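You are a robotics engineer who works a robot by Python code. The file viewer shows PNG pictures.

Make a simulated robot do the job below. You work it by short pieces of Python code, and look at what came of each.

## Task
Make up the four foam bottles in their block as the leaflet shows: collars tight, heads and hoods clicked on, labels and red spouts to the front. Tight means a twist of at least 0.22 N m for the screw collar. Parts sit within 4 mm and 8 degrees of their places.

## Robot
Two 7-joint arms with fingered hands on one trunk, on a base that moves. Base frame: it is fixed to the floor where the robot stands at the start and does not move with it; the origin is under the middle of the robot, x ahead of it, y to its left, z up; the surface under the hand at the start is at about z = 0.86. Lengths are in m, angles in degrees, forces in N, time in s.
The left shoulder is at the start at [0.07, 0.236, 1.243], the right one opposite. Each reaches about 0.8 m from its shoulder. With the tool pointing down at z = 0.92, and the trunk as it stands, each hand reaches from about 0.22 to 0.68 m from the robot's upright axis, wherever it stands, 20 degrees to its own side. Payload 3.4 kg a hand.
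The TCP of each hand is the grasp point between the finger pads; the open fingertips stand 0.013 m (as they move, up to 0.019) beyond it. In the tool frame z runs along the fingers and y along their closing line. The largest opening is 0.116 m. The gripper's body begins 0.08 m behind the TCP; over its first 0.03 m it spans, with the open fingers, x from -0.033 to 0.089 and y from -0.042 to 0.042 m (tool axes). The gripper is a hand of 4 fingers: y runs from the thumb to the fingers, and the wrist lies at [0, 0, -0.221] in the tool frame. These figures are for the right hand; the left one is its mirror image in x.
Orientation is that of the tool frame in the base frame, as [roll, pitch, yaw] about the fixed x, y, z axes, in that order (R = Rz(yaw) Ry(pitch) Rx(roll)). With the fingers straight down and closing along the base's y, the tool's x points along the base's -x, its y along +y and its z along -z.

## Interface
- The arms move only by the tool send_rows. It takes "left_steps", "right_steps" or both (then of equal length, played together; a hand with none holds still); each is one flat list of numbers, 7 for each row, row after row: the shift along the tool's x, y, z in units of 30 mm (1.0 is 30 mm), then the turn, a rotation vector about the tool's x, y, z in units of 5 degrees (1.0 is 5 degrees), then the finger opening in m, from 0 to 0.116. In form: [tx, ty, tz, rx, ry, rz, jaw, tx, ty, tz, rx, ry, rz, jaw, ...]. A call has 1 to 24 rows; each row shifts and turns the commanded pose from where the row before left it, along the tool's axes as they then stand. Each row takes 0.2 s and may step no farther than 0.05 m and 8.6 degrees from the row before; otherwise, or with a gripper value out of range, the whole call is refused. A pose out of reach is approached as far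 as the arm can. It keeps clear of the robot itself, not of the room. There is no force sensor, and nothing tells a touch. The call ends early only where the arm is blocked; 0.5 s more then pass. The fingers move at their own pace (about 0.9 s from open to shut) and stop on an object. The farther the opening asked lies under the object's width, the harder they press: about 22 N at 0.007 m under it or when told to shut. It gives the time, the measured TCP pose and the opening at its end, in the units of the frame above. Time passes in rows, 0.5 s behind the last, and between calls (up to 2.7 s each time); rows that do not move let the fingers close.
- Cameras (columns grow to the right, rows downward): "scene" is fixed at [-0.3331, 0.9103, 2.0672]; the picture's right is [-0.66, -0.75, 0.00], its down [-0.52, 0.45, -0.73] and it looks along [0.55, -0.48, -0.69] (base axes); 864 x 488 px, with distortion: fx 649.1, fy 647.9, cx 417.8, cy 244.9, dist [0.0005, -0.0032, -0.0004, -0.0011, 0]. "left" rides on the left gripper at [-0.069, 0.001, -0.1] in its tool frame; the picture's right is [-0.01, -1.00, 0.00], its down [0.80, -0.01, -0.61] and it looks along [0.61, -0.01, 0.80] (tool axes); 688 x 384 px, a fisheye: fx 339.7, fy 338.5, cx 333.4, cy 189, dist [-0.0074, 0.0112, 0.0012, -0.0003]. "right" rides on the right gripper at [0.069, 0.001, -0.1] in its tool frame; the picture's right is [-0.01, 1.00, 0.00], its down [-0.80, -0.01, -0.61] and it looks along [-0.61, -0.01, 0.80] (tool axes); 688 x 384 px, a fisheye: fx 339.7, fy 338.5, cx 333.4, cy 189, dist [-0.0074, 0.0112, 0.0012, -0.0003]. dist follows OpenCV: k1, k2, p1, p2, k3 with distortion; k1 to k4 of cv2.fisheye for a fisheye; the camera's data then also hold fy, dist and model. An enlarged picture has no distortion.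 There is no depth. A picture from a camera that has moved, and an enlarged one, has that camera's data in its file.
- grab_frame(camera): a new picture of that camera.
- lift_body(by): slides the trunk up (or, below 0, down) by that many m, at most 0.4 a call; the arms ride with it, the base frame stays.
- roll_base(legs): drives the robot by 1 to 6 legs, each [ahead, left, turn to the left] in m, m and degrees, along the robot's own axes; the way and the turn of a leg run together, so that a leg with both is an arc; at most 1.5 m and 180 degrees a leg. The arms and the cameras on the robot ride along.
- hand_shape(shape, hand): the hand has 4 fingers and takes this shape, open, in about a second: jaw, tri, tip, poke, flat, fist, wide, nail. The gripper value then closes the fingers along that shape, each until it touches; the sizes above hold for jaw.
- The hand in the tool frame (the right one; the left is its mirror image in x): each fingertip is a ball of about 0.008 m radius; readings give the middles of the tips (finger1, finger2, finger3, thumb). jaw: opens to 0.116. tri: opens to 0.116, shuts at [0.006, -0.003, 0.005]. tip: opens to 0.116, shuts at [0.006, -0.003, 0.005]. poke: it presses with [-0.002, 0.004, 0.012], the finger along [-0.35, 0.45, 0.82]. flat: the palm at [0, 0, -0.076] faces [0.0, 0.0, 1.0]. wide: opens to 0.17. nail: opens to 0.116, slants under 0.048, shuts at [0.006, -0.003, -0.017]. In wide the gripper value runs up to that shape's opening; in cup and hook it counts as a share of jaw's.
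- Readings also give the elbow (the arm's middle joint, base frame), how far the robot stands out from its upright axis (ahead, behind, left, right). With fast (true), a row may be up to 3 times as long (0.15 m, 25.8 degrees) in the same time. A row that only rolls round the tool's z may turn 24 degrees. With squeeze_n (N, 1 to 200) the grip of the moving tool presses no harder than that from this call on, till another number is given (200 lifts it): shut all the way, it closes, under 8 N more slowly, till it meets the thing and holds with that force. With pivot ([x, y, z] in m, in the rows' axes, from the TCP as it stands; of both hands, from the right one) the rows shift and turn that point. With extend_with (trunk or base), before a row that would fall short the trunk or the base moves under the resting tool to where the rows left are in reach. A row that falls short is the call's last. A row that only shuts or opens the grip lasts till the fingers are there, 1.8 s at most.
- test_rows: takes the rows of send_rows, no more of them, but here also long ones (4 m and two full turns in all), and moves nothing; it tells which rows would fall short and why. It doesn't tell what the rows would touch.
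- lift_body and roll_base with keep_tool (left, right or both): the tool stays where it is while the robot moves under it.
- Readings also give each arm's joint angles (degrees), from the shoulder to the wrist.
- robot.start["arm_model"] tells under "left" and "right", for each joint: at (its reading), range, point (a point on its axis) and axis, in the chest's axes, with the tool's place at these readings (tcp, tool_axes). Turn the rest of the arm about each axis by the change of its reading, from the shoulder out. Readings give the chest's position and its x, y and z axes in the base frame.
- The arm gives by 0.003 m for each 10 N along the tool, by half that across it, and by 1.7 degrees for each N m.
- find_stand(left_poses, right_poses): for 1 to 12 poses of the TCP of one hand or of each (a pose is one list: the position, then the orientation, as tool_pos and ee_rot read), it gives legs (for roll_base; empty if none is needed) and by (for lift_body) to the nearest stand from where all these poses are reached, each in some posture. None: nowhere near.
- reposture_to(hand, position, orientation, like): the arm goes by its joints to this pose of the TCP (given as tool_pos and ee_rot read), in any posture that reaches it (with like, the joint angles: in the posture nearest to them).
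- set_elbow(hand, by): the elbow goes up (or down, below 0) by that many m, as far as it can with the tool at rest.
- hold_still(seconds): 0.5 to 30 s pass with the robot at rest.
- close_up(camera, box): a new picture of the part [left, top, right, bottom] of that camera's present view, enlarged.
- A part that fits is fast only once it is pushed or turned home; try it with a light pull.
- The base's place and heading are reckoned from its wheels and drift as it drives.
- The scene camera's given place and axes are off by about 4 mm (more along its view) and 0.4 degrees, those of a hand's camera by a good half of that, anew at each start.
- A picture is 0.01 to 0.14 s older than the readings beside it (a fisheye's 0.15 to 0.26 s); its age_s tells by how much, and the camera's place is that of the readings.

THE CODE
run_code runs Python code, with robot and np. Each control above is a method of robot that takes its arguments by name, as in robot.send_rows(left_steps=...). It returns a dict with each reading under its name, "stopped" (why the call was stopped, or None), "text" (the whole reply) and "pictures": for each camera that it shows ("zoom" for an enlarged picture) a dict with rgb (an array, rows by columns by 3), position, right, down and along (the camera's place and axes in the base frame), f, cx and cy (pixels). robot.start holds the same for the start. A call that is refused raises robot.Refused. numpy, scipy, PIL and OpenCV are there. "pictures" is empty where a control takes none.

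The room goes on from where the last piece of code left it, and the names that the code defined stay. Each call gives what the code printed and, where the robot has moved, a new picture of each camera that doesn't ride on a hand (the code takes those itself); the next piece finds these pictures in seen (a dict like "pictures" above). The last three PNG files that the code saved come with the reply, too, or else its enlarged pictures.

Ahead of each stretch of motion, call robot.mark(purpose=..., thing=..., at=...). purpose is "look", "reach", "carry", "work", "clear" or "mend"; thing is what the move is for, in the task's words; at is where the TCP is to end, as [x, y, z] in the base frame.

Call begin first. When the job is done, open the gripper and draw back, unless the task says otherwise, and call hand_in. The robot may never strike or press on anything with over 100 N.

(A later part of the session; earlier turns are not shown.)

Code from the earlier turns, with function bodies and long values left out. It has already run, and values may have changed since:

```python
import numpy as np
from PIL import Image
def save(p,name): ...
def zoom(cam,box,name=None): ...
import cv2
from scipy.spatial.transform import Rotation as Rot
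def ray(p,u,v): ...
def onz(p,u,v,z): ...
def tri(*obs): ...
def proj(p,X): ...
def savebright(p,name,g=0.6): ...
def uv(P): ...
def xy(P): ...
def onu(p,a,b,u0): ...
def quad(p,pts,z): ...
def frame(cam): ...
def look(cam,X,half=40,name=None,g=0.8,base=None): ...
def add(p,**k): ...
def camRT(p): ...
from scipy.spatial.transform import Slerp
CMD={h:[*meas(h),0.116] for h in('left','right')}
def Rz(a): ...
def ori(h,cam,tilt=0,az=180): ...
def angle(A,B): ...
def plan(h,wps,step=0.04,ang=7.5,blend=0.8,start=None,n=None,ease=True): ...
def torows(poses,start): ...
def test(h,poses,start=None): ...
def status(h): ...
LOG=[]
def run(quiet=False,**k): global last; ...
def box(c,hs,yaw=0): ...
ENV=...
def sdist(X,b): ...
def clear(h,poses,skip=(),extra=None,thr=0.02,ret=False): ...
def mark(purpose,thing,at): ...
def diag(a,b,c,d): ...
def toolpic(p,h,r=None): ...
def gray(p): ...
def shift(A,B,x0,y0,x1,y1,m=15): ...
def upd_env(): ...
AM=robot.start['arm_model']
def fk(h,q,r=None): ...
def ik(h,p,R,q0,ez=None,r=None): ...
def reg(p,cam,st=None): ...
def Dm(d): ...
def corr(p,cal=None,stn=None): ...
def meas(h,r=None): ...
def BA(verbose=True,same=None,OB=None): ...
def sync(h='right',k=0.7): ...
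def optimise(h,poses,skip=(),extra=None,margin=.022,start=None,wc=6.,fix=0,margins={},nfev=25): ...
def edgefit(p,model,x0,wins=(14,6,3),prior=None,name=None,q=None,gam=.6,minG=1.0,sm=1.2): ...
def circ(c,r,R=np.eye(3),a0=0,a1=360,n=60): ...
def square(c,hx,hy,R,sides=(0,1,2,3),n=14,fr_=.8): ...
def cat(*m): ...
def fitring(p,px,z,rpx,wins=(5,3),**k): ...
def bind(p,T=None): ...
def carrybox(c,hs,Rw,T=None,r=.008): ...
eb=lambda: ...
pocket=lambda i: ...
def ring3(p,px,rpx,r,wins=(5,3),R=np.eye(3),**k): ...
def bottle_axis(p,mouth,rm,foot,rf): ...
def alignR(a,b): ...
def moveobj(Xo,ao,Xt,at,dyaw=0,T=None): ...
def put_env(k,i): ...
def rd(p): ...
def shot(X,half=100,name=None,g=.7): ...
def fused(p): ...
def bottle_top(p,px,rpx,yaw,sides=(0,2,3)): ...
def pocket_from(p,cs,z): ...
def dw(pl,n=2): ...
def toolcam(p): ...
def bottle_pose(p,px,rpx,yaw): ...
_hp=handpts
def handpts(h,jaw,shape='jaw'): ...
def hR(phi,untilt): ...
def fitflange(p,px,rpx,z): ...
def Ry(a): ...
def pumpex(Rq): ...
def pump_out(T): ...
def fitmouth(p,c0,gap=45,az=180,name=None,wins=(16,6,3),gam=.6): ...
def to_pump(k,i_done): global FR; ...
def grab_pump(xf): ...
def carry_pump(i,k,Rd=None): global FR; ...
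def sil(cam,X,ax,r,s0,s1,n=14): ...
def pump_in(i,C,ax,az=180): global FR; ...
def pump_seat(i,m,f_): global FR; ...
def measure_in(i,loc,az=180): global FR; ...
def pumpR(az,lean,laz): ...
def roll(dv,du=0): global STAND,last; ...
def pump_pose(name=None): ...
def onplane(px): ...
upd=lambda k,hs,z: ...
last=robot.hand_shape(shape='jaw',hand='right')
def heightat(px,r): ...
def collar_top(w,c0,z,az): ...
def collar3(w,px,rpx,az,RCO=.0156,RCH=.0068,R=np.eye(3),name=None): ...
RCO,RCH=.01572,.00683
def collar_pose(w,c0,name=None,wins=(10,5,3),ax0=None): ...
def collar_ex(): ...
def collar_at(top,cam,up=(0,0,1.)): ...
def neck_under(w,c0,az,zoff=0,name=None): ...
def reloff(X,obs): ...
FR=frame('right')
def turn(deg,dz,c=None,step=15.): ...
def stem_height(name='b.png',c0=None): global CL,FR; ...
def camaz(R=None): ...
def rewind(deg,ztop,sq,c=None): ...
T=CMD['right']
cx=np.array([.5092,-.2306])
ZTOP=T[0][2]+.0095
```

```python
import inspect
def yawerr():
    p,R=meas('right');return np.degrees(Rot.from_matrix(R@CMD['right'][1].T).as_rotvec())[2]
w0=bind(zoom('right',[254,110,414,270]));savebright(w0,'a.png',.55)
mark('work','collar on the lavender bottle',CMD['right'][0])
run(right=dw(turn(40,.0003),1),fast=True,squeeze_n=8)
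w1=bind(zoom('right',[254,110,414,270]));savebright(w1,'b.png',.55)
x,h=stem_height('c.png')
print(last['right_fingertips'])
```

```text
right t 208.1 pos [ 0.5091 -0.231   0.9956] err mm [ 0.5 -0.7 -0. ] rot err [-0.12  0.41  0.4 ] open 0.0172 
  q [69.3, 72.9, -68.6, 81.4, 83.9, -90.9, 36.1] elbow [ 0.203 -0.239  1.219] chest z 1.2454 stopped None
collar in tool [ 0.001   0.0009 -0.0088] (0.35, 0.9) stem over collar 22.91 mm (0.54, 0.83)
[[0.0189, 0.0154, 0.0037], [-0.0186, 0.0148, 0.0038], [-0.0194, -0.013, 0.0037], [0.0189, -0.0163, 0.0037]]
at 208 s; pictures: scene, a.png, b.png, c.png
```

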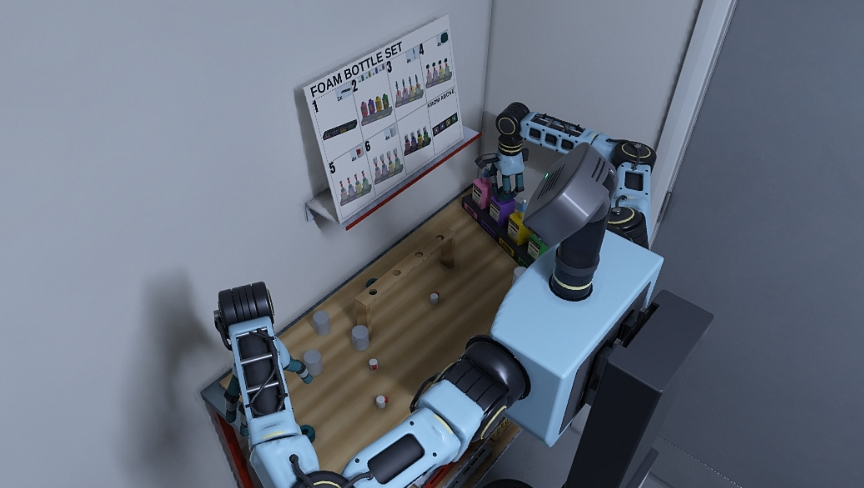

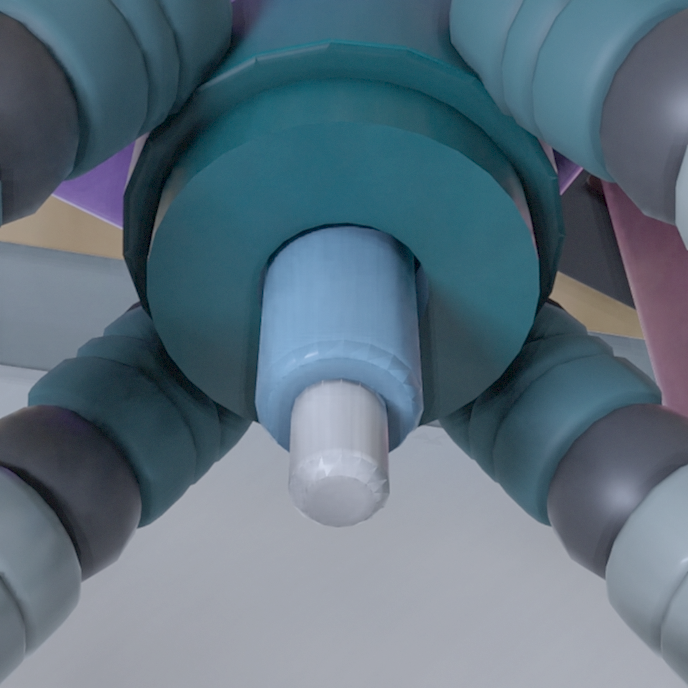

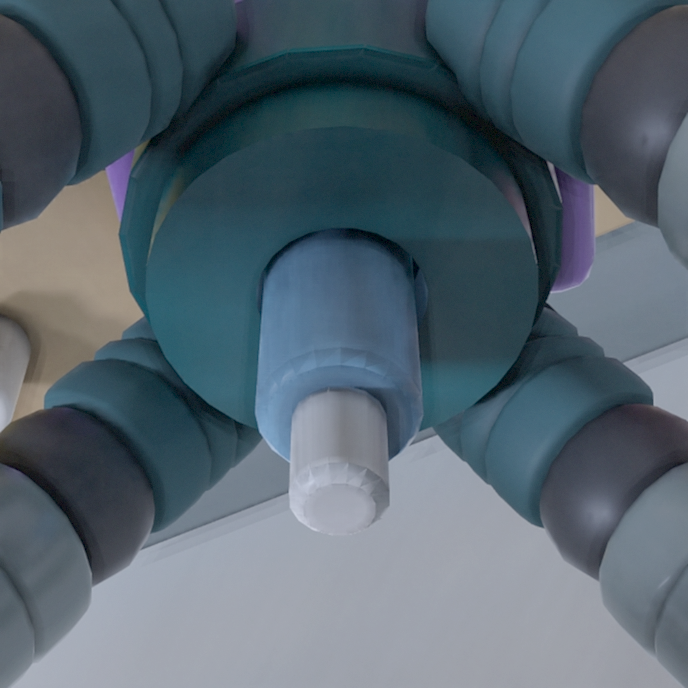

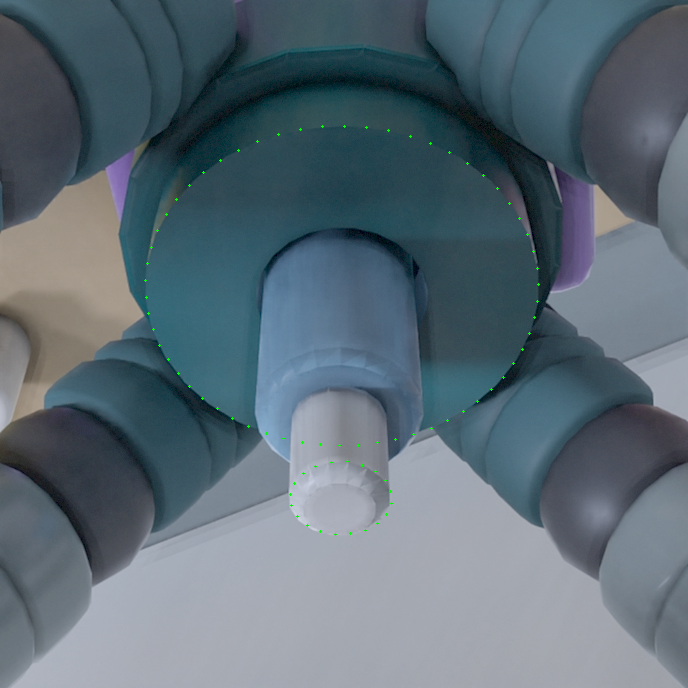

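```python
def fkyaw():
    p,R,_,_=fk('right',np.array(last['right_joint angles']));return np.degrees(Rot.from_matrix(R@CMD['right'][1].T).as_rotvec())
print('fk before',fkyaw())
T=list(CMD['right'])
run(right=dw([T]+turn(14,0,step=7),2),squeeze_n=14)
print('fk',fkyaw());print(last['right_fingertips'])
w2=bind(zoom('right',[254,110,414,270]));savebright(w2,'b.png',.55)
x,h=stem_height(None)
```

```text
fk before [0.084  0.2594 0.4841]
right t 209.3 pos [ 0.5084 -0.2287  0.9957] err mm [-0.3  1.5  0.1] rot err [-0.15  0.14  0.9 ] open 0.0159 
  q [68.7, 73.0, -67.8, 81.9, 83.5, -90.8, 50.0] elbow [ 0.203 -0.239  1.219] chest z 1.2454 stopped None
fk [-0.0944 -0.1217  0.892 ]
[[0.0188, 0.0132, 0.0044], [-0.0196, 0.0139, 0.0033], [-0.0188, -0.013, 0.0028], [0.019, -0.0138, 0.0034]]
collar in tool [ 0.0011  0.0005 -0.0092] (0.34, 0.94) stem over collar 22.91 mm (0.2, 1.0)
at 209 s; pictures: scene, b.png
```

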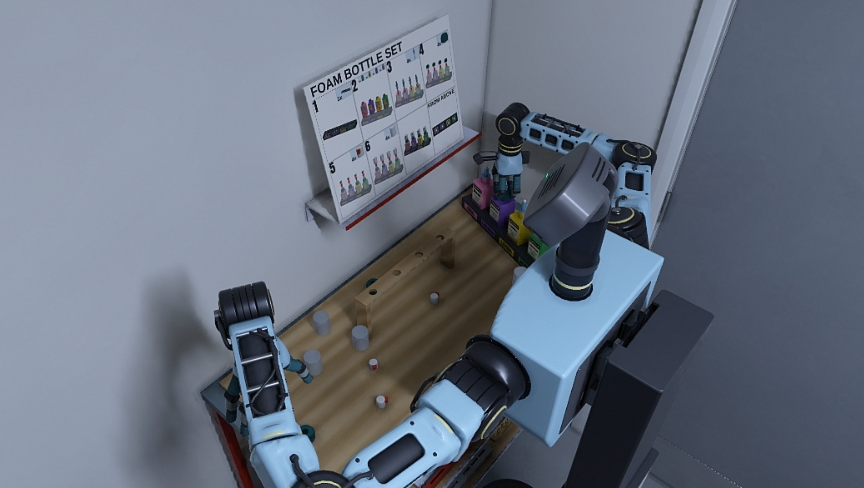

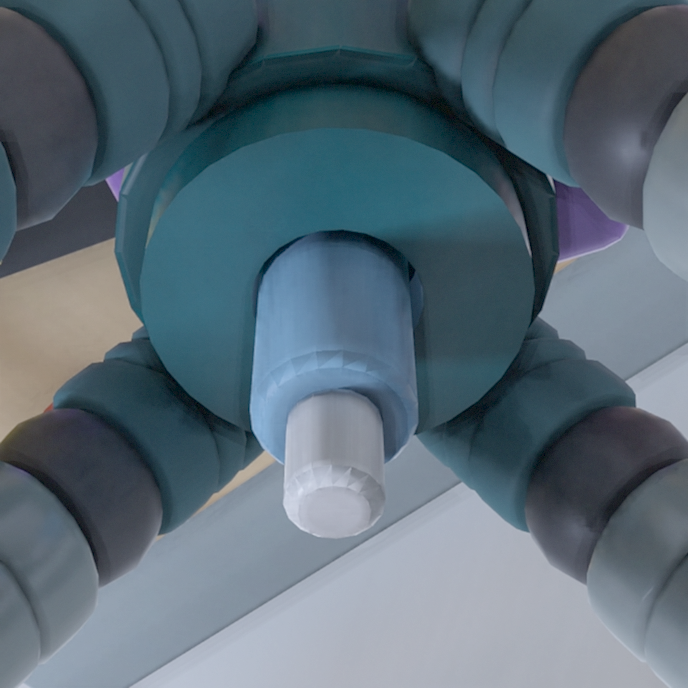

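```python
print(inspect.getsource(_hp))
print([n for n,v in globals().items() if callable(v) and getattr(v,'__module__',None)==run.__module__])
# past visits under the shelf
for C,r in LOG:
    p=C['right'][0];R=C['right'][1]
    if p[0]>.57 and p[1]>-.19: print(r['t'],p.round(3),'cam',round(camaz(R)),'z',R[:,2].round(2),'elbow',uv(r['right_elbow']).round(3),r['right_joint angles'],uv([*r['robot x, y, heading'][:2],0]).round(3))
s=reg(frame('scene'),'scene');z=look('scene',xy(np.array([.61,.166,.88])),60,'a.png',.7,base=corr(s))
z=look('scene',xy(np.array([.5,-.23,.96])),80,'b.png',.7,base=corr(s))
```

```text
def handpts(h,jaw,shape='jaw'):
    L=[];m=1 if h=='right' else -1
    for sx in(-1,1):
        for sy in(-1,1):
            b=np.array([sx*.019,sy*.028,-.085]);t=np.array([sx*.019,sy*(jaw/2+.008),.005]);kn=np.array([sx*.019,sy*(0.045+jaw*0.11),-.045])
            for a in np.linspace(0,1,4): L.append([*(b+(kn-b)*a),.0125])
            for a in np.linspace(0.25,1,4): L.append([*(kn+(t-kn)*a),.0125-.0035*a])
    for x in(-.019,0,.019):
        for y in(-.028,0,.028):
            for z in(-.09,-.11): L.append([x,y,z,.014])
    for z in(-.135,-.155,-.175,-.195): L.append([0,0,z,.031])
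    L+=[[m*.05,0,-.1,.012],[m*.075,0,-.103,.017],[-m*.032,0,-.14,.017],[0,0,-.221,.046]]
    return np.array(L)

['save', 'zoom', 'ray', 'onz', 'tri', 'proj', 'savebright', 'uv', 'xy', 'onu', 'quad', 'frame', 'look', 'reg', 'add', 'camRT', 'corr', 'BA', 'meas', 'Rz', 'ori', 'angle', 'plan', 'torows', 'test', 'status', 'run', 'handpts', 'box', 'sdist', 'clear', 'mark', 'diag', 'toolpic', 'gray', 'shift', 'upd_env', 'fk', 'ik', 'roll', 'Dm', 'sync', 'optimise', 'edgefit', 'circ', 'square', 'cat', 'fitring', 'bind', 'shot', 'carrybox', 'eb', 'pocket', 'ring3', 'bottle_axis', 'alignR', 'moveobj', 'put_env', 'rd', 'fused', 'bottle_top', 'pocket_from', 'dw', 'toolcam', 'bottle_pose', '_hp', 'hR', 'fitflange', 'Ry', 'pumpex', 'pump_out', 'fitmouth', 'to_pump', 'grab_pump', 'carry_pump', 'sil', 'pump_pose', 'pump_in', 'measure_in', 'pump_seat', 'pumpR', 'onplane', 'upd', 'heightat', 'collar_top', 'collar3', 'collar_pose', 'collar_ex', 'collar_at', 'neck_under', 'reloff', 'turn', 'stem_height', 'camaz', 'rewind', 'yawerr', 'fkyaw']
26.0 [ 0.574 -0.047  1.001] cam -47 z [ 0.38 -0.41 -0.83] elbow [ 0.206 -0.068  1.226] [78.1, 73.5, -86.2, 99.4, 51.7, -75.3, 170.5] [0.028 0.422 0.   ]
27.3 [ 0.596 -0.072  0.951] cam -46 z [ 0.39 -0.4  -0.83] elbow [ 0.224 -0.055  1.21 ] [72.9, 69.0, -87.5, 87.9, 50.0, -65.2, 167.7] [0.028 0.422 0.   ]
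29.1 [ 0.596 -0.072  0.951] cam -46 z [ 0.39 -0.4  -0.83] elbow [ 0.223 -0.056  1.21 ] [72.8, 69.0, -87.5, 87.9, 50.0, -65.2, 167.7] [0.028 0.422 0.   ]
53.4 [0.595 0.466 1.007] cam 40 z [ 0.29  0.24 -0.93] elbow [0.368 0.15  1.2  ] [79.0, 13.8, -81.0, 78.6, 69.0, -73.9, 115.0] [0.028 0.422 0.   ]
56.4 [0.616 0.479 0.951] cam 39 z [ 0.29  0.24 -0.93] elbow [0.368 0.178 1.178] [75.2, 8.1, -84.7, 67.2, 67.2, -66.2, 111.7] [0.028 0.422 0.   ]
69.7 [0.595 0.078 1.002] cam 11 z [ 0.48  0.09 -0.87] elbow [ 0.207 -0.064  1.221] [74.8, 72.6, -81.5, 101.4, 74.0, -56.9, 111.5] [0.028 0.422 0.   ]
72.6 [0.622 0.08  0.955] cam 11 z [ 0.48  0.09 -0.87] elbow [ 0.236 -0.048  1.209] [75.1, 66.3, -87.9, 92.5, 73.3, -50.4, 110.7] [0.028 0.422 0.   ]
at 209 s; pictures: a.png, b.png
```

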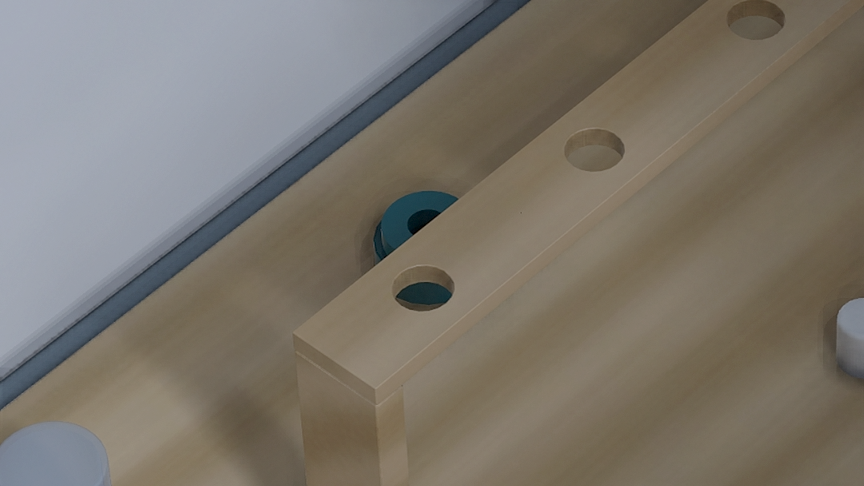

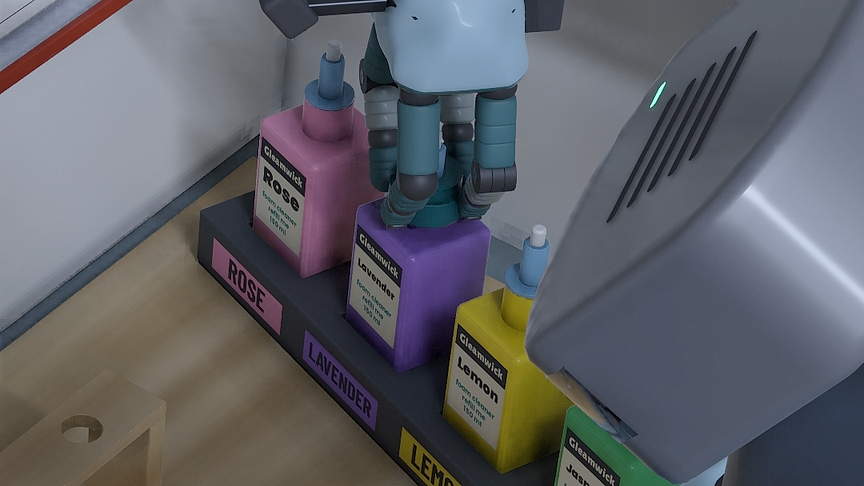

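```python
def forearm(poses,ez=None,rad=.045,keys=('shelf','leaflet','rack','side','back')):
    q=np.array(last['right_joint angles']);best={};qs=[]
    ez=ez or uv(last['right_elbow'])[2]
    for i,(p,R,j) in enumerate(poses):
        q,pts,e=ik('right',p,R,q,ez=ez);qs.append(q)
        w=p+R@[0,0,-.221];X=np.array([w+(pts[3]-w)*t for t in np.linspace(0,1,15)])
        for k in keys:
            d=(sdist(X,ENV[k])-rad).min()
            if k not in best or d<best[k][0]: best[k]=(round(float(d),3),i)
    qs=np.array(qs);print('forearm',best,'\n qmin',qs.min(0).round(),'qmax',qs.max(0).round(),'end',qs[-1].round())
ENV['coll1']=box([.509,-.230,.994],[.016,.016,.011])
T=CMD['right']
S0=[T[0].copy(),T[1],.048]
wps=[([.509,-.229,1.052],ori('right',47),.048,.03),([.515,-.14,1.05],ori('right',25,12),.048),([.59,-.07,.975],ori('right',5,26),.048),([.622,.03,.945],ori('right',0,25),.048),([.622,.13,.935],ori('right',0,22),.048),([.618,.166,.922],ori('right',0,19),.048,.03)]
pl=plan('right',wps,start=S0)
clear('right',pl,thr=.03)
pl=optimise('right',pl,skip=('coll1','purpleN','in1','purple','collD'),start=S0,fix=1,margin=.022)
clear('right',pl,thr=.03);forearm(pl);print(test('right',pl))
for p,R,j in pl: print(p.round(3),round(camaz(R)),R[:,2].round(2))
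G=[(np.array([.61,.166,.883]),ori('right',0,t),.048) for t in (8,10,12)]
for g in G: clear('right',[g],thr=.03);forearm([g])
```

```text
clear: {'shelf': (-0.0126, 4, [0.075, 0.0, -0.103]), 'leaflet': (0.0152, 5, [0.075, 0.0, -0.103]), 'back': (0.0246, 15, [0.075, 0.0, -0.103]), 'rack': (-0.0006, 8, [-0.019, -0.046, -0.032]), 'legR': (0.0041, 8, [-0.019, -0.041, -0.02]), 'collD': (0.0146, 15, [-0.019, -0.032, 0.005]), 'pinkN': (0.0255, 0, [0.019, 0.032, 0.005]), 'purple': (0.025, 0, [0.019, -0.032, 0.005]), 'purpleN': (0.0118, 0, [0.019, -0.032, 0.005]), 'yellowN': (0.0296, 0, [-0.019, -0.032, 0.005]), 'in2': (0.021, 0, [-0.019, -0.046, -0.032]), 'in1': (0.0091, 3, [-0.019, 0.032, 0.005]), 'in0': (0.0194, 0, [0.019, 0.046, -0.032]), 'coll1': (0.0106, 0, [-0.019, 0.032, 0.005])}
max step 0.041 9.9 rows 16
clear: {'shelf': (-0.007, 15, [0.0, 0.0, -0.221]), 'leaflet': (0.0199, 15, [0.0, 0.0, -0.221]), 'back': (0.0212, 11, [0.019, -0.032, 0.005]), 'rack': (0.0144, 15, [-0.019, -0.028, -0.09]), 'legR': (0.0239, 8, [-0.019, -0.05, -0.045]), 'collD': (0.0116, 14, [-0.019, -0.032, 0.005]), 'pinkN': (0.0255, 0, [0.019, 0.032, 0.005]), 'purple': (0.025, 0, [0.019, -0.032, 0.005]), 'purpleN': (0.0117, 3, [-0.019, 0.032, 0.005]), 'yellowN': (0.0296, 0, [-0.019, -0.032, 0.005]), 'in2': (0.021, 0, [-0.019, -0.046, -0.032]), 'in1': (-0.0012, 3, [-0.019, 0.032, 0.005]), 'in0': (0.0194, 0, [0.019, 0.046, -0.032]), 'coll1': (0.0026, 3, [-0.019, 0.032, 0.005])}
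forearm {'shelf': (-0.006, 15), 'leaflet': (0.021, 15), 'rack': (0.083, 13), 'side': (0.08, 0), 'back': (0.106, 15)} 
 qmin [  70.   21. -107.   77.   46.  -97.   51.] qmax [ 86.  72. -65. 100.  83. -51. 165.] end [  86.   21. -105.   77.   72.  -64.  153.]
every row is in reach
right fingertips at the last pose, as now bent (base frame): [[0.61, 0.24, 0.925], [0.575, 0.234, 0.912], [0.571, 0.261, 0.913], [0.606, 0.267, 0.925]]
[ 0.509 -0.23   1.011] 47 [ 0. -0. -1.]
[ 0.511 -0.229  1.025] 46 [-0.02 -0.02 -1.  ]
[ 0.515 -0.215  1.027] 42 [-0.   -0.04 -1.  ]
[ 0.52 -0.19  1.02] 35 [ 0.05 -0.04 -1.  ]
[ 0.526 -0.165  1.018] 28 [ 0.13 -0.05 -0.99]
[ 0.54  -0.141  1.013] 22 [ 0.22 -0.04 -0.98]
[ 0.566 -0.12   1.   ] 15 [ 0.33 -0.03 -0.94]
[ 0.594 -0.1    0.986] 9 [ 0.44 -0.02 -0.9 ]
[ 0.617 -0.075  0.974] 3 [ 0.54 -0.02 -0.84]
[ 0.631 -0.04   0.966] 0 [ 0.59 -0.01 -0.81]
[ 0.642 -0.002  0.957] -1 [ 0.62  0.   -0.79]
[0.649 0.037 0.949] -2 [ 0.63  0.01 -0.78]
[0.649 0.078 0.943] -1 [ 0.62  0.01 -0.79]
[0.646 0.118 0.936] 0 [ 0.57  0.01 -0.82]
[0.635 0.151 0.926] 0 [ 0.48  0.   -0.88]
[0.618 0.166 0.922] 0 [ 0.33 -0.   -0.95]
clear: {'shelf': (0.0172, 0, [0.0, 0.0, -0.221]), 'back': (0.0101, 0, [0.075, 0.0, -0.103]), 'table': (-0.0016, 0, [-0.019, -0.032, 0.005]), 'rack': (0.0144, 0, [-0.032, 0.0, -0.14]), 'collD': (0.0048, 0, [0.019, -0.032, 0.005])}
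forearm {'shelf': (0.004, 0), 'leaflet': (0.029, 0), 'rack': (0.073, 0), 'side': (0.301, 0), 'back': (0.073, 0)} 
 qmin [  87.   12. -115.   61.   93.  -61.  141.] qmax [  87.   12. -115.   61.   93.  -61.  141.] end [  87.   12. -115.   61.   93.  -61.  141.]
clear: {'shelf': (0.0184, 0, [0.0, 0.0, -0.221]), 'back': (0.014, 0, [0.075, 0.0, -0.103]), 'table': (-0.0022, 0, [-0.019, -0.032, 0.005]), 'rack': (0.0109, 0, [-0.032, 0.0, -0.14]), 'collD': (0.0048, 0, [-0.019, -0.032, 0.005])}
forearm {'shelf': (0.007, 0), 'leaflet': (0.033, 0), 'rack': (0.07, 0), 'side': (0.294, 0), 'back': (0.08, 0)} 
 qmin [  87.   14. -114.   64.   90.  -60.  144.] qmax [  87.   14. -114.   64.   90.  -60.  144.] end [  87.   14. -114.   64.   90.  -60.  144.]
clear: {'shelf': (0.0198, 0, [0.0, 0.0, -0.221]), 'back': (0.0181, 0, [0.075, 0.0, -0.103]), 'table': (-0.0028, 0, [-0.019, -0.032, 0.005]), 'rack': (0.0077, 0, [-0.032, 0.0, -0.14]), 'collD': (0.0048, 0, [-0.019, -0.032, 0.005])}
forearm {'shelf': (0.012, 0), 'leaflet': (0.038, 0), 'rack': (0.067, 0), 'side': (0.288, 0), 'back': (0.088, 0)} 
 qmin [  87.   15. -114.   67.   86.  -59.  147.] qmax [  87.   15. -114.   67.   86.  -59.  147.] end [  87.   15. -114.   67.   86.  -59.  147.]
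at 209 s; pictures: scene
```

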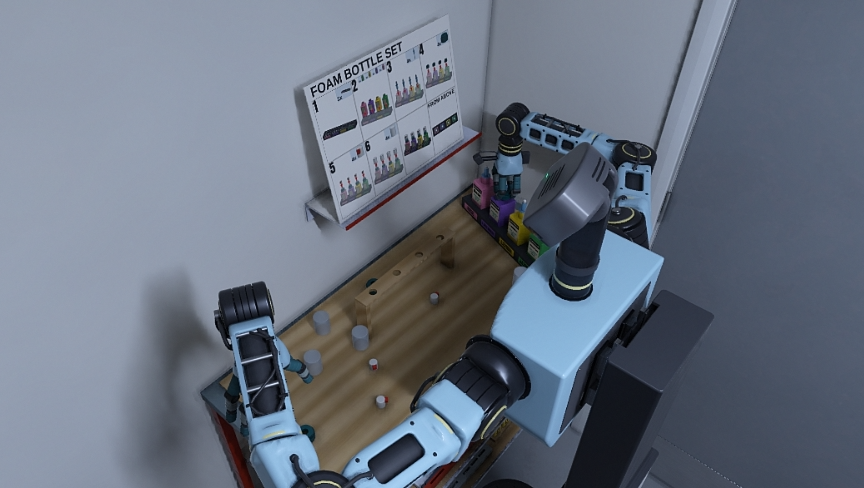

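```python
s=reg(frame('scene'),'scene');W=CMD['right'][0]+np.array([0,0,.221])
z=reg(look('scene',xy(W+[-.06,0,0]),80,None,.7,base=corr(s)),'scene');q=corr(z)
im=(255*(np.asarray(z['rgb'])/255)**.7).astype('uint8').copy()
E=uv(last['right_elbow']);d=(E-W)/np.linalg.norm(E-W)
for t in np.arange(-.04,.2,.02):
    for h,c in ((0,(255,0,0)),(.03,(0,255,0)),(.045,(255,255,0))):
        u_,v_=proj(q,xy(W+d*t+[0,0,h]))[0];cv2.circle(im,(int(u_),int(v_)),2,c,-1)
Image.fromarray(im).save('a.png')
Lp,LR=meas('left');W=Lp+LR@[0,0,-.221];E=uv(last['left_elbow']);d=(E-W)/np.linalg.norm(E-W)
z=reg(look('scene',xy(W+d*.05),110,None,.7,base=corr(s)),'scene');q=corr(z)
im=(255*(np.asarray(z['rgb'])/255)**.7).astype('uint8').copy()
for t in np.arange(-.04,.2,.02):
    for h,c in ((0,(255,0,0)),(.03,(0,255,0)),(.045,(255,255,0))):
        u_,v_=proj(q,xy(W+d*t+[0,0,h]))[0];cv2.circle(im,(int(u_),int(v_)),2,c,-1)
Image.fromarray(im).save('b.png')
print(AM['right']['range'])
```

```text
[[-66.0, 170.0], [-23.0, 147.0], [-147.0, 147.0], [2.0, 144.0], [-164.0, 164.0], [-115.0, 115.0], [-172.0, 172.0]]
at 209 s; pictures: a.png, b.png
```

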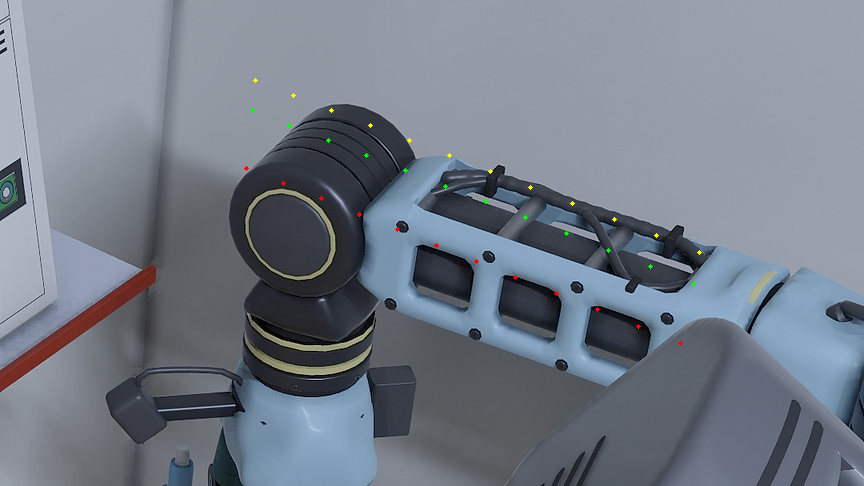

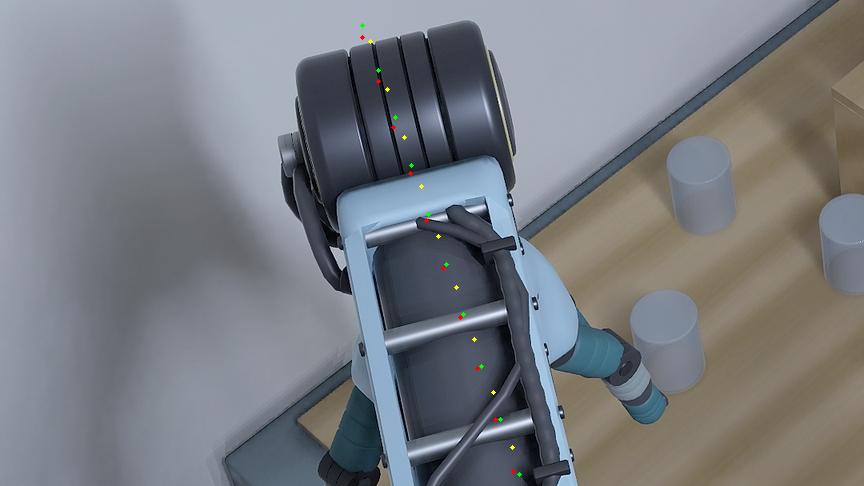

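```python
HAX=[0,0,0]
def forearm(poses,ez=None,keys=('shelf','leaflet','rack','side','back')):
    q=np.array(last['right_joint angles']);best={};qs=[]
    ez=ez or uv(last['right_elbow'])[2]
    for i,(p,R,j) in enumerate(poses):
        q,pts,e=ik('right',p,R,q,ez=ez);qs.append(q);ax=fk('right',q)[3][5]
        w=p+R@[0,0,-.221];X=np.array([w+(pts[3]-w)*t+k*ax for t in np.linspace(0,1,15) for k in(-.02,0,.02)]);rad=np.array([.034 if t<.15 else .04 for t in np.linspace(0,1,15) for k in range(3)])
        for k in keys:
            d=(sdist(X,ENV[k])-rad).min()
            if k not in best or d<best[k][0]: best[k]=(round(float(d),3),i)
    qs=np.array(qs);print('forearm',best,'\n qmin',qs.min(0).round(),'qmax',qs.max(0).round(),'end',qs[-1].round())
wps=[([.509,-.229,1.055],ori('right',47),.048,.03),([.50,-.17,1.055],ori('right',32,8),.048),([.52,-.12,1.02],ori('right',18,18),.048),([.60,-.08,.965],ori('right',4,30),.048),([.64,.02,.94],ori('right',0,33),.048),([.642,.13,.932],ori('right',0,32),.048),([.64,.166,.926],ori('right',0,30),.048,.03)]
pl=plan('right',wps,start=S0)
pl=optimise('right',pl,skip=('coll1','purple','collD'),start=S0,fix=3,margin=.026,margins={'in1':.012,'purpleN':.012,'in0':.015,'in2':.015,'back':.022})
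clear('right',pl,thr=.03);forearm(pl);print(test('right',pl))
for p,R,j in pl: print(p.round(3),round(camaz(R)),R[:,2].round(2))
g=plan('right',[([.612,.166,.885],ori('right',0,10),.048)],start=pl[-1],step=.012,ang=4)
clear('right',g,thr=.03);forearm(g);forearm(g,ez=1.17)
```

```text
max step 0.045 10.0 rows 17
clear: {'shelf': (-0.0078, 2, [0.075, 0.0, -0.103]), 'leaflet': (0.0223, 2, [0.075, 0.0, -0.103]), 'back': (0.0207, 12, [0.019, -0.032, 0.005]), 'rack': (0.0187, 16, [-0.019, -0.028, -0.11]), 'legR': (0.0259, 9, [-0.019, -0.05, -0.045]), 'collD': (0.0155, 16, [-0.019, -0.032, 0.005]), 'pinkN': (0.0255, 0, [0.019, 0.032, 0.005]), 'purple': (0.0249, 0, [0.019, -0.032, 0.005]), 'purpleN': (0.0118, 0, [0.019, -0.032, 0.005]), 'yellowN': (0.0295, 0, [-0.019, -0.032, 0.005]), 'in2': (0.0209, 0, [-0.019, -0.046, -0.032]), 'in1': (0.0127, 3, [-0.019, 0.032, 0.005]), 'in0': (0.0193, 0, [0.019, 0.046, -0.032]), 'coll1': (0.0106, 0, [-0.019, 0.032, 0.005])}
forearm {'shelf': (0.007, 15), 'leaflet': (0.034, 15), 'rack': (0.085, 16), 'side': (0.047, 5), 'back': (0.117, 16)} 
 qmin [  -9.   22. -108.   81.   52. -100.   51.] qmax [ 86.  85.  11. 115.  83. -48. 163.] end [  86.   22. -108.   81.   59.  -58.  163.]
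every row is in reach
right fingertips at the last pose, as now bent (base frame): [[0.631, 0.243, 0.932], [0.599, 0.238, 0.913], [0.594, 0.264, 0.914], [0.627, 0.27, 0.932]]
[ 0.509 -0.23   1.011] 47 [ 0. -0. -1.]
[ 0.509 -0.229  1.04 ] 47 [ 0.  0. -1.]
[ 0.507 -0.215  1.054] 44 [ 0.03  0.   -1.  ]
[ 0.489 -0.194  1.053] 39 [ 0.19  0.01 -0.98]
[ 0.485 -0.174  1.046] 34 [ 0.3   0.02 -0.96]
[ 0.495 -0.156  1.031] 28 [ 0.38  0.04 -0.93]
[ 0.514 -0.14   1.014] 22 [ 0.44  0.04 -0.9 ]
[ 0.549 -0.128  0.997] 15 [ 0.49  0.04 -0.87]
[ 0.588 -0.116  0.979] 8 [ 0.53  0.04 -0.84]
[ 0.619 -0.095  0.966] 2 [ 0.56  0.03 -0.82]
[ 0.635 -0.059  0.959] 0 [ 0.57  0.03 -0.82]
[ 0.645 -0.02   0.952] -1 [ 0.59  0.03 -0.81]
[0.649 0.022 0.947] -1 [ 0.59  0.02 -0.81]
[0.648 0.066 0.944] -1 [ 0.58  0.02 -0.82]
[0.648 0.11  0.94 ] 0 [ 0.56  0.01 -0.83]
[0.646 0.147 0.933] 0 [ 0.53  0.01 -0.85]
[0.64  0.166 0.926] 0 [ 0.5  -0.   -0.87]
clear: {'shelf': (0.0198, 2, [0.0, 0.0, -0.221]), 'back': (0.012, 5, [0.075, 0.0, -0.103]), 'table': (-0.0002, 5, [-0.019, -0.032, 0.005]), 'rack': (0.0134, 5, [-0.032, 0.0, -0.14]), 'collD': (0.0048, 3, [-0.019, -0.032, 0.005])}
forearm {'shelf': (-0.001, 4), 'leaflet': (0.027, 5), 'rack': (0.078, 5), 'side': (0.257, 0), 'back': (0.074, 5)} 
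 qmin [  86.   14. -114.   64.   62.  -61.  143.] qmax [  87.   22. -108.   80.   90.  -59.  161.] end [  87.   14. -114.   64.   90.  -61.  143.]
forearm {'shelf': (0.008, 0), 'leaflet': (0.031, 2), 'rack': (0.078, 5), 'side': (0.248, 0), 'back': (0.074, 5)} 
 qmin [ 73.  16. -91.  64.  51. -72. 141.] qmax [ 74.  23. -90.  80.  71. -68. 155.] end [ 74.  16. -91.  64.  71. -72. 141.]
at 209 s; pictures: scene
```

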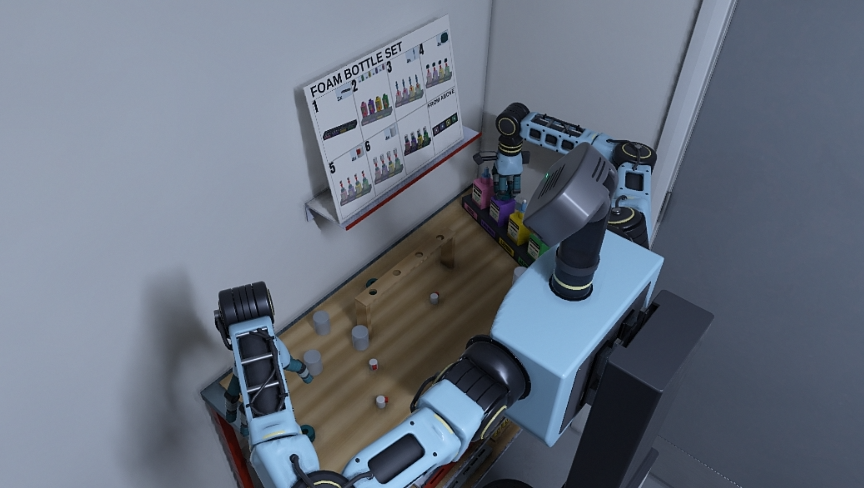

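```python
print([(r['t'],uv(r['right_elbow']).round(3),C['right'][0].round(3)) for C,r in LOG if C['right'][0][2]<.9][-6:])
S0=[T[0].copy(),T[1],.054]
wps=[([.514,-.224,1.014],ori('right',47,2),.054,.02),([.535,-.195,1.016],ori('right',44,10),.054,.03),([.56,-.14,.995],ori('right',25,24),.05),([.615,-.08,.962],ori('right',5,33),.048),([.642,.02,.942],ori('right',0,35,188),.048),([.644,.13,.934],ori('right',0,36,198),.048),([.641,.172,.927],ori('right',0,34,202),.048,.03)]
pl=plan('right',wps,start=S0)
clear('right',pl,thr=.03)
pl=optimise('right',pl,skip=('purple','collD'),start=S0,fix=2,margin=.026,margins={'in1':.012,'coll1':.01,'purpleN':.01,'in0':.015,'in2':.015,'back':.022,'pinkN':.015,'pink':.015})
clear('right',pl,thr=.03);forearm(pl);print(test('right',pl))
for p,R,j in pl: print(p.round(3),round(camaz(R)),R[:,2].round(2))
g=plan('right',[([.612,.166,.885],ori('right',0,10),.048)],start=pl[-1],step=.012,ang=4)
clear('right',g,thr=.03);forearm(g,ez=1.11)
```

```text
[(7.5, array([ 0.218, -0.273,  1.215]), array([ 0.497, -0.201,  0.885])), (9.1, array([ 0.218, -0.273,  1.215]), array([ 0.497, -0.201,  0.885])), (10.1, array([ 0.214, -0.274,  1.219]), array([ 0.497, -0.201,  0.893])), (13.1, array([ 0.188, -0.282,  1.221]), array([ 0.467, -0.214,  0.885])), (165.1, array([0.33 , 0.124, 1.152]), array([0.455, 0.402, 0.884])), (168.0, array([0.337, 0.122, 1.157]), array([0.454, 0.398, 0.883]))]
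clear: {'shelf': (0.0226, 2, [0.075, 0.0, -0.103]), 'back': (0.0243, 14, [0.019, 0.032, 0.005]), 'table': (0.0293, 16, [-0.019, 0.032, 0.005]), 'rack': (0.0081, 8, [-0.019, -0.05, -0.045]), 'legR': (0.0108, 8, [-0.019, -0.05, -0.045]), 'collD': (0.0062, 16, [-0.019, 0.032, 0.005]), 'pink': (0.0233, 0, [0.019, 0.035, 0.005]), 'pinkN': (0.02, 0, [0.019, 0.035, 0.005]), 'purple': (0.0185, 0, [-0.019, 0.035, 0.005]), 'purpleN': (0.0113, 1, [-0.019, -0.035, 0.005]), 'yellow': (0.0267, 0, [-0.019, -0.035, 0.005]), 'yellowN': (0.0257, 0, [-0.019, -0.039, -0.008]), 'in2': (0.0192, 0, [-0.019, -0.047, -0.032]), 'in1': (0.0155, 1, [-0.019, 0.035, 0.005]), 'in0': (0.0146, 0, [0.019, 0.047, -0.032]), 'coll1': (0.0026, 1, [-0.019, 0.035, 0.005])}
max step 0.039 7.4 rows 17
clear: {'shelf': (0.025, 2, [0.075, 0.0, -0.103]), 'back': (0.0208, 14, [0.019, 0.032, 0.005]), 'table': (0.0293, 16, [-0.019, 0.032, 0.005]), 'rack': (0.0139, 16, [-0.019, 0.028, -0.11]), 'legR': (0.0275, 8, [-0.019, -0.05, -0.045]), 'collD': (0.0062, 16, [-0.019, 0.032, 0.005]), 'pink': (0.0233, 0, [0.019, 0.035, 0.005]), 'pinkN': (0.02, 0, [0.019, 0.035, 0.005]), 'purple': (0.0185, 0, [-0.019, 0.035, 0.005]), 'purpleN': (0.0113, 1, [-0.019, -0.035, 0.005]), 'yellow': (0.0267, 0, [-0.019, -0.035, 0.005]), 'yellowN': (0.0257, 0, [-0.019, -0.039, -0.008]), 'in2': (0.0192, 0, [-0.019, -0.047, -0.032]), 'in1': (0.0155, 1, [-0.019, 0.035, 0.005]), 'in0': (0.0146, 0, [0.019, 0.047, -0.032]), 'coll1': (0.0026, 1, [-0.019, 0.035, 0.005])}
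forearm {'shelf': (0.008, 14), 'leaflet': (0.035, 15), 'rack': (0.078, 16), 'side': (0.062, 3), 'back': (0.118, 15)} 
 qmin [  69.   29. -109.   82.   54.  -91.   51.] qmax [ 86.  75. -66.  99.  84. -44. 163.] end [  86.   29. -109.   85.   60.  -44.  163.]
every row is in reach
right fingertips at the last pose, as now bent (base frame): [[0.632, 0.249, 0.931], [0.599, 0.246, 0.911], [0.594, 0.271, 0.918], [0.626, 0.275, 0.937]]
[ 0.511 -0.227  1.004] 47 [ 0.02  0.   -1.  ]
[ 0.522 -0.213  1.014] 46 [ 0.09  0.   -1.  ]
[ 0.537 -0.194  1.012] 43 [ 0.18  0.   -0.98]
[ 0.548 -0.178  1.006] 38 [ 0.26  0.   -0.97]
[ 0.558 -0.163  1.   ] 32 [ 0.33  0.   -0.94]
[ 0.569 -0.147  0.994] 27 [ 0.4   0.   -0.92]
[ 0.587 -0.13   0.986] 20 [ 0.45  0.   -0.89]
[ 0.606 -0.112  0.977] 13 [ 0.5   0.   -0.87]
[ 0.624 -0.091  0.969] 6 [ 0.54 -0.   -0.84]
[ 0.634 -0.061  0.963] 2 [ 0.57  0.01 -0.82]
[ 0.641 -0.024  0.957] 0 [ 0.58  0.04 -0.81]
[0.646 0.013 0.953] -2 [ 0.59  0.07 -0.81]
[0.647 0.051 0.95 ] -2 [ 0.59  0.1  -0.8 ]
[0.647 0.09  0.948] -3 [ 0.58  0.13 -0.81]
[0.647 0.127 0.944] -3 [ 0.56  0.17 -0.81]
[0.645 0.157 0.936] -3 [ 0.53  0.19 -0.83]
[0.641 0.172 0.927] -4 [ 0.52  0.21 -0.83]
clear: {'shelf': (0.022, 4, [0.0, 0.0, -0.221]), 'back': (0.012, 7, [0.075, 0.0, -0.103]), 'table': (-0.0002, 7, [-0.019, -0.032, 0.005]), 'rack': (0.0131, 3, [-0.019, 0.028, -0.11]), 'collD': (0.0004, 2, [-0.019, 0.032, 0.005])}
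forearm {'shelf': (0.015, 2), 'leaflet': (0.036, 4), 'rack': (0.073, 7), 'side': (0.226, 0), 'back': (0.076, 7)} 
 qmin [ 56.  12. -66.  64.  43. -85. 133.] qmax [ 57.  27. -62.  84.  47. -65. 143.] end [ 57.  12. -62.  64.  46. -85. 133.]
at 209 s; pictures: scene
```

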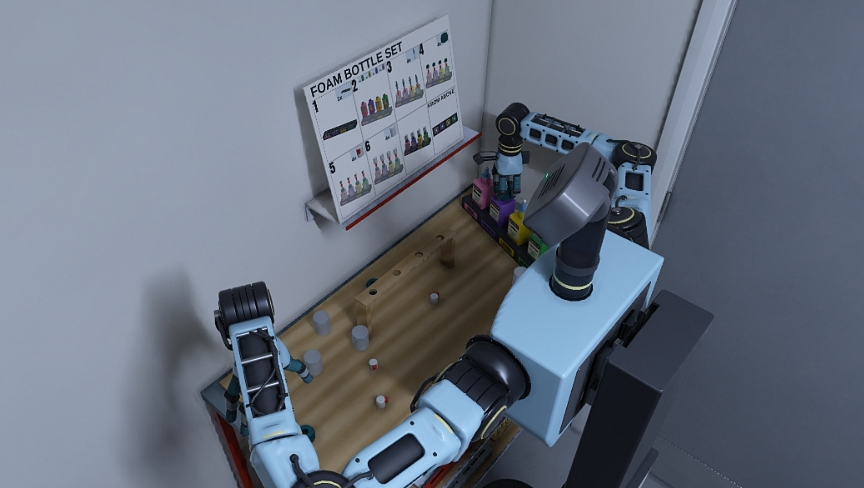

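```python
wps=[([.513,-.226,1.016],ori('right',47,2),.054,.02),([.535,-.195,1.016],ori('right',44,10),.054,.03),([.56,-.14,.995],ori('right',25,24),.05),([.615,-.08,.962],ori('right',5,33),.048),([.642,.02,.94],ori('right',0,35),.048),([.644,.13,.93],ori('right',0,34),.048),([.641,.166,.925],ori('right',0,32),.048,.03)]
pl=plan('right',wps,start=S0)
pl=optimise('right',pl,skip=('purple','collD'),start=S0,fix=2,margin=.026,margins={'in1':.012,'coll1':.01,'purpleN':.01,'in0':.015,'in2':.015,'back':.022,'pinkN':.015,'pink':.015,'rack':.022,'shelf':.032})
clear('right',pl,thr=.022);forearm(pl,ez=1.19);t=test('right',pl);print(t)
assert 'every row' in t
mark('clear','collar on the lavender bottle',pl[1][0])
run(right=[tuple(S0)]+pl[:2],quiet=True)
mark('reach','collar for the rose bottle',pl[-1][0])
run(right=dw(pl[2:]))
FR=frame('right');savebright(FR,'a.png',.6)
w=shot([.61,.166,.889],60,'b.png',.6)
s=reg(frame('scene'),'scene');z=look('scene',xy(np.array([.56,.15,1.05])),110,'c.png',.7,base=corr(s))
```

```text
max step 0.039 7.4 rows 17
clear: {'back': (0.0218, 13, [0.019, -0.032, 0.005]), 'rack': (0.0149, 16, [-0.019, -0.028, -0.11]), 'collD': (0.0142, 16, [-0.019, -0.032, 0.005]), 'pinkN': (0.0203, 0, [0.019, 0.035, 0.005]), 'purple': (0.0174, 4, [-0.019, 0.034, 0.005]), 'purpleN': (0.0122, 1, [-0.019, -0.035, 0.005]), 'in2': (0.0187, 0, [-0.019, -0.047, -0.032]), 'in1': (0.0163, 1, [-0.019, 0.035, 0.005]), 'in0': (0.0151, 0, [0.019, 0.047, -0.032]), 'coll1': (0.0034, 1, [-0.019, 0.035, 0.005])}
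forearm {'shelf': (0.013, 15), 'leaflet': (0.04, 15), 'rack': (0.079, 16), 'side': (0.063, 4), 'back': (0.123, 16)} 
 qmin [ 45.  24. -98.  82.  45. -97.  50.] qmax [ 79.  73. -42. 101.  76. -54. 162.] end [ 79.  24. -98.  82.  50. -63. 162.]
every row is in reach
right fingertips at the last pose, as now bent (base frame): [[0.632, 0.243, 0.932], [0.6, 0.238, 0.912], [0.596, 0.264, 0.913], [0.628, 0.27, 0.932]]
right t 215.7 pos [0.6416 0.1645 0.925 ] err mm [ 0.6 -1.5 -0. ] rot err [-0.17 -0.3  -0.22] open 0.0491 
  q [62.6, 24.4, -76.4, 84.0, 36.9, -72.2, 151.9] elbow [ 0.334 -0.074  1.13 ] chest z 1.2448 stopped None
at 216 s; pictures: scene, a.png, b.png, c.png
```

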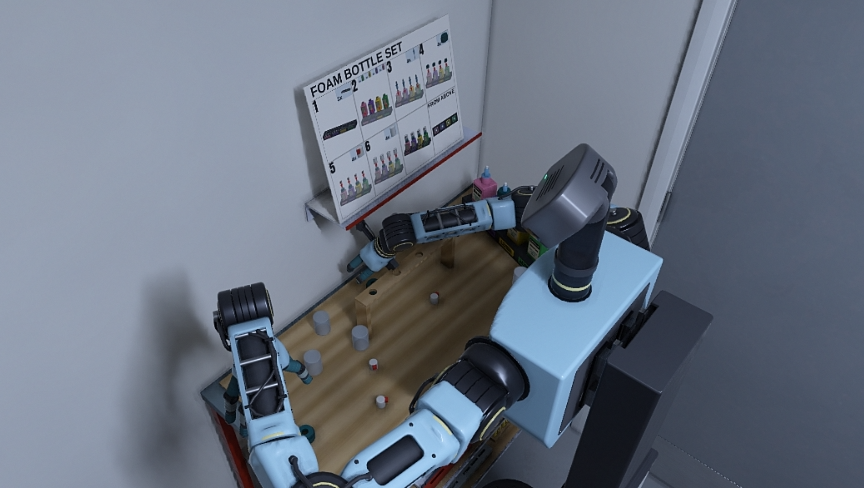

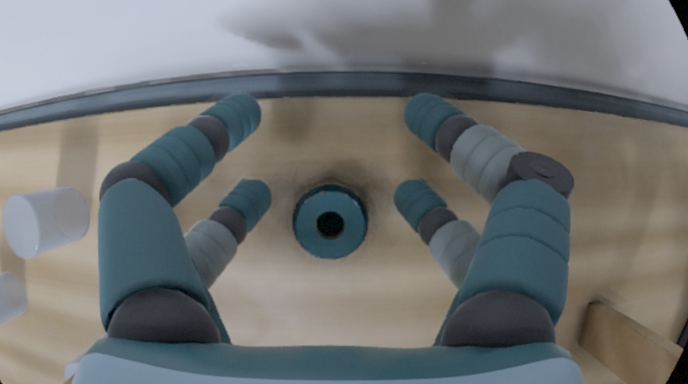

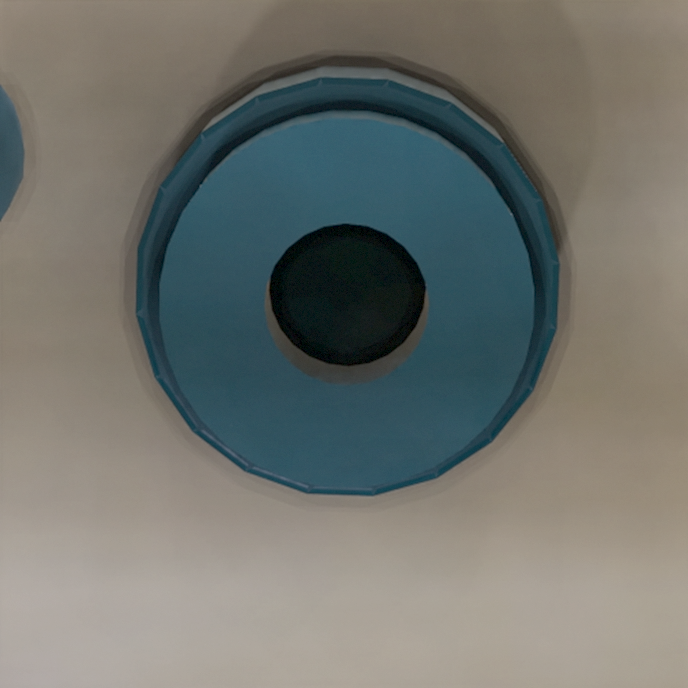

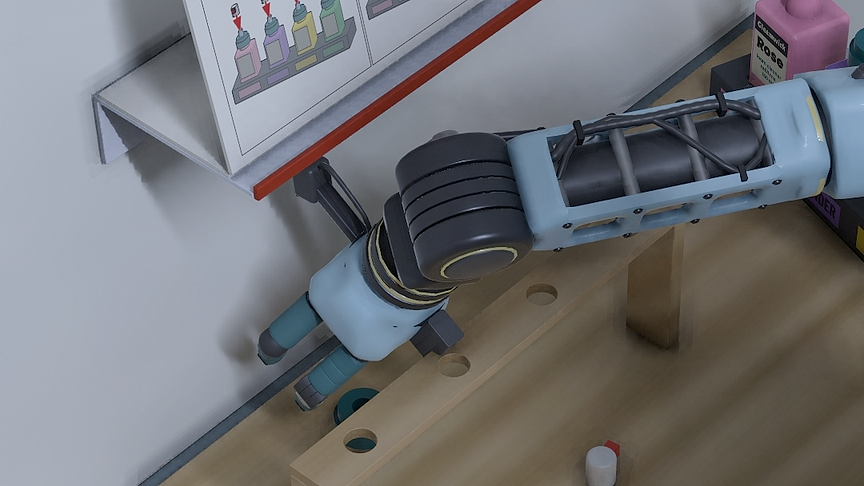

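```python
wb=bind(w)
for p in (w,bind(w)):
    c,ql=ring3(p,(347,300),187,RCO,wins=(12,5,3));print(c,ql)
    x,ql=fitring(p,(347,300),.890,187,wins=(12,5,3));print(x,ql)
cD=np.array([x[0],x[1],.890])
for tl in (6,8,10):
    R=ori('right',0,tl);G=(cD-[0,0,.0105]-R@[0,.0005,.0045],R,.048);print(G[0]);clear('right',[G],thr=.03);forearm([G],ez=1.13)
```

```text
[0.6143 0.1667 0.897 ] (1.06, 0.65)
[0.6129 0.1668 0.0165] (1.06, 0.65)
[0.614  0.1674 0.8973] (1.24, 0.6)
[0.6125 0.1675 0.0165] (1.25, 0.6)
[0.612 0.168 0.884]
clear: {'shelf': (0.0272, 0, [0.0, 0.0, -0.221]), 'back': (0.0042, 0, [0.075, 0.0, -0.103]), 'table': (0.0, 0, [-0.019, -0.032, 0.005]), 'rack': (0.0201, 0, [-0.032, 0.0, -0.14]), 'collD': (0.0032, 0, [-0.019, 0.032, 0.005])}
forearm {'shelf': (0.016, 0), 'leaflet': (0.039, 0), 'rack': (0.079, 0), 'side': (0.297, 0), 'back': (0.061, 0)} 
 qmin [ 63.  11. -69.  58.  56. -83. 132.] qmax [ 63.  11. -69.  58.  56. -83. 132.] end [ 63.  11. -69.  58.  56. -83. 132.]
[0.6119 0.168  0.884 ]
clear: {'shelf': (0.0282, 0, [0.0, 0.0, -0.221]), 'back': (0.0082, 0, [0.075, 0.0, -0.103]), 'table': (-0.0006, 0, [-0.019, -0.032, 0.005]), 'rack': (0.0161, 0, [-0.032, 0.0, -0.14]), 'collD': (0.0032, 0, [-0.019, 0.032, 0.005])}
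forearm {'shelf': (0.018, 0), 'leaflet': (0.04, 0), 'rack': (0.078, 0), 'side': (0.289, 0), 'back': (0.068, 0)} 
 qmin [ 63.  13. -71.  61.  56. -82. 135.] qmax [ 63.  13. -71.  61.  56. -82. 135.] end [ 63.  13. -71.  61.  56. -82. 135.]
[0.6117 0.168  0.8839]
clear: {'shelf': (0.0294, 0, [0.0, 0.0, -0.221]), 'back': (0.0123, 0, [0.075, 0.0, -0.103]), 'table': (-0.0013, 0, [-0.019, -0.032, 0.005]), 'rack': (0.0123, 0, [-0.032, 0.0, -0.14]), 'collD': (0.0032, 0, [-0.019, 0.032, 0.005])}
forearm {'shelf': (0.021, 0), 'leaflet': (0.042, 0), 'rack': (0.076, 0), 'side': (0.282, 0), 'back': (0.075, 0)} 
 qmin [ 63.  15. -72.  64.  55. -80. 137.] qmax [ 63.  15. -72.  64.  55. -80. 137.] end [ 63.  15. -72.  64.  55. -80. 137.]
at 216 s; pictures: none, as the robot has not moved
```

```python
for p in (w,bind(w)):
    c0=uv(onz(corr(p),347,301,.889))
    x,ql=edgefit(p,lambda x:cat(circ(x,RCO,a0=-100,a1=100),circ(x,RCH,a0=-80,a1=80,n=25)),c0,wins=(6,4,3),name='a.png');print(c0,x,ql)
s=reg(frame('scene'),'scene');z=reg(look('scene',xy(np.array([.612,.166,.889])),30,None,.7,base=corr(s)),'scene')
y,ql=edgefit(z,lambda x:cat(circ([x[0],x[1],.889],RCO,a0=-40,a1=130),circ([x[0],x[1],.889],RCH,a0=-40,a1=130,n=20)),[.611,.166],wins=(16,8,4),name='b.png');print(y,ql)
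```

```text
[0.6129 0.1661 0.889 ] [0.6132 0.1662 0.8914] (0.73, 0.64)
[0.6125 0.1668 0.889 ] [0.6129 0.1668 0.8916] (0.66, 0.62)
[0.6133 0.165 ] (0.2, 0.71)
at 216 s; pictures: a.png, b.png
```

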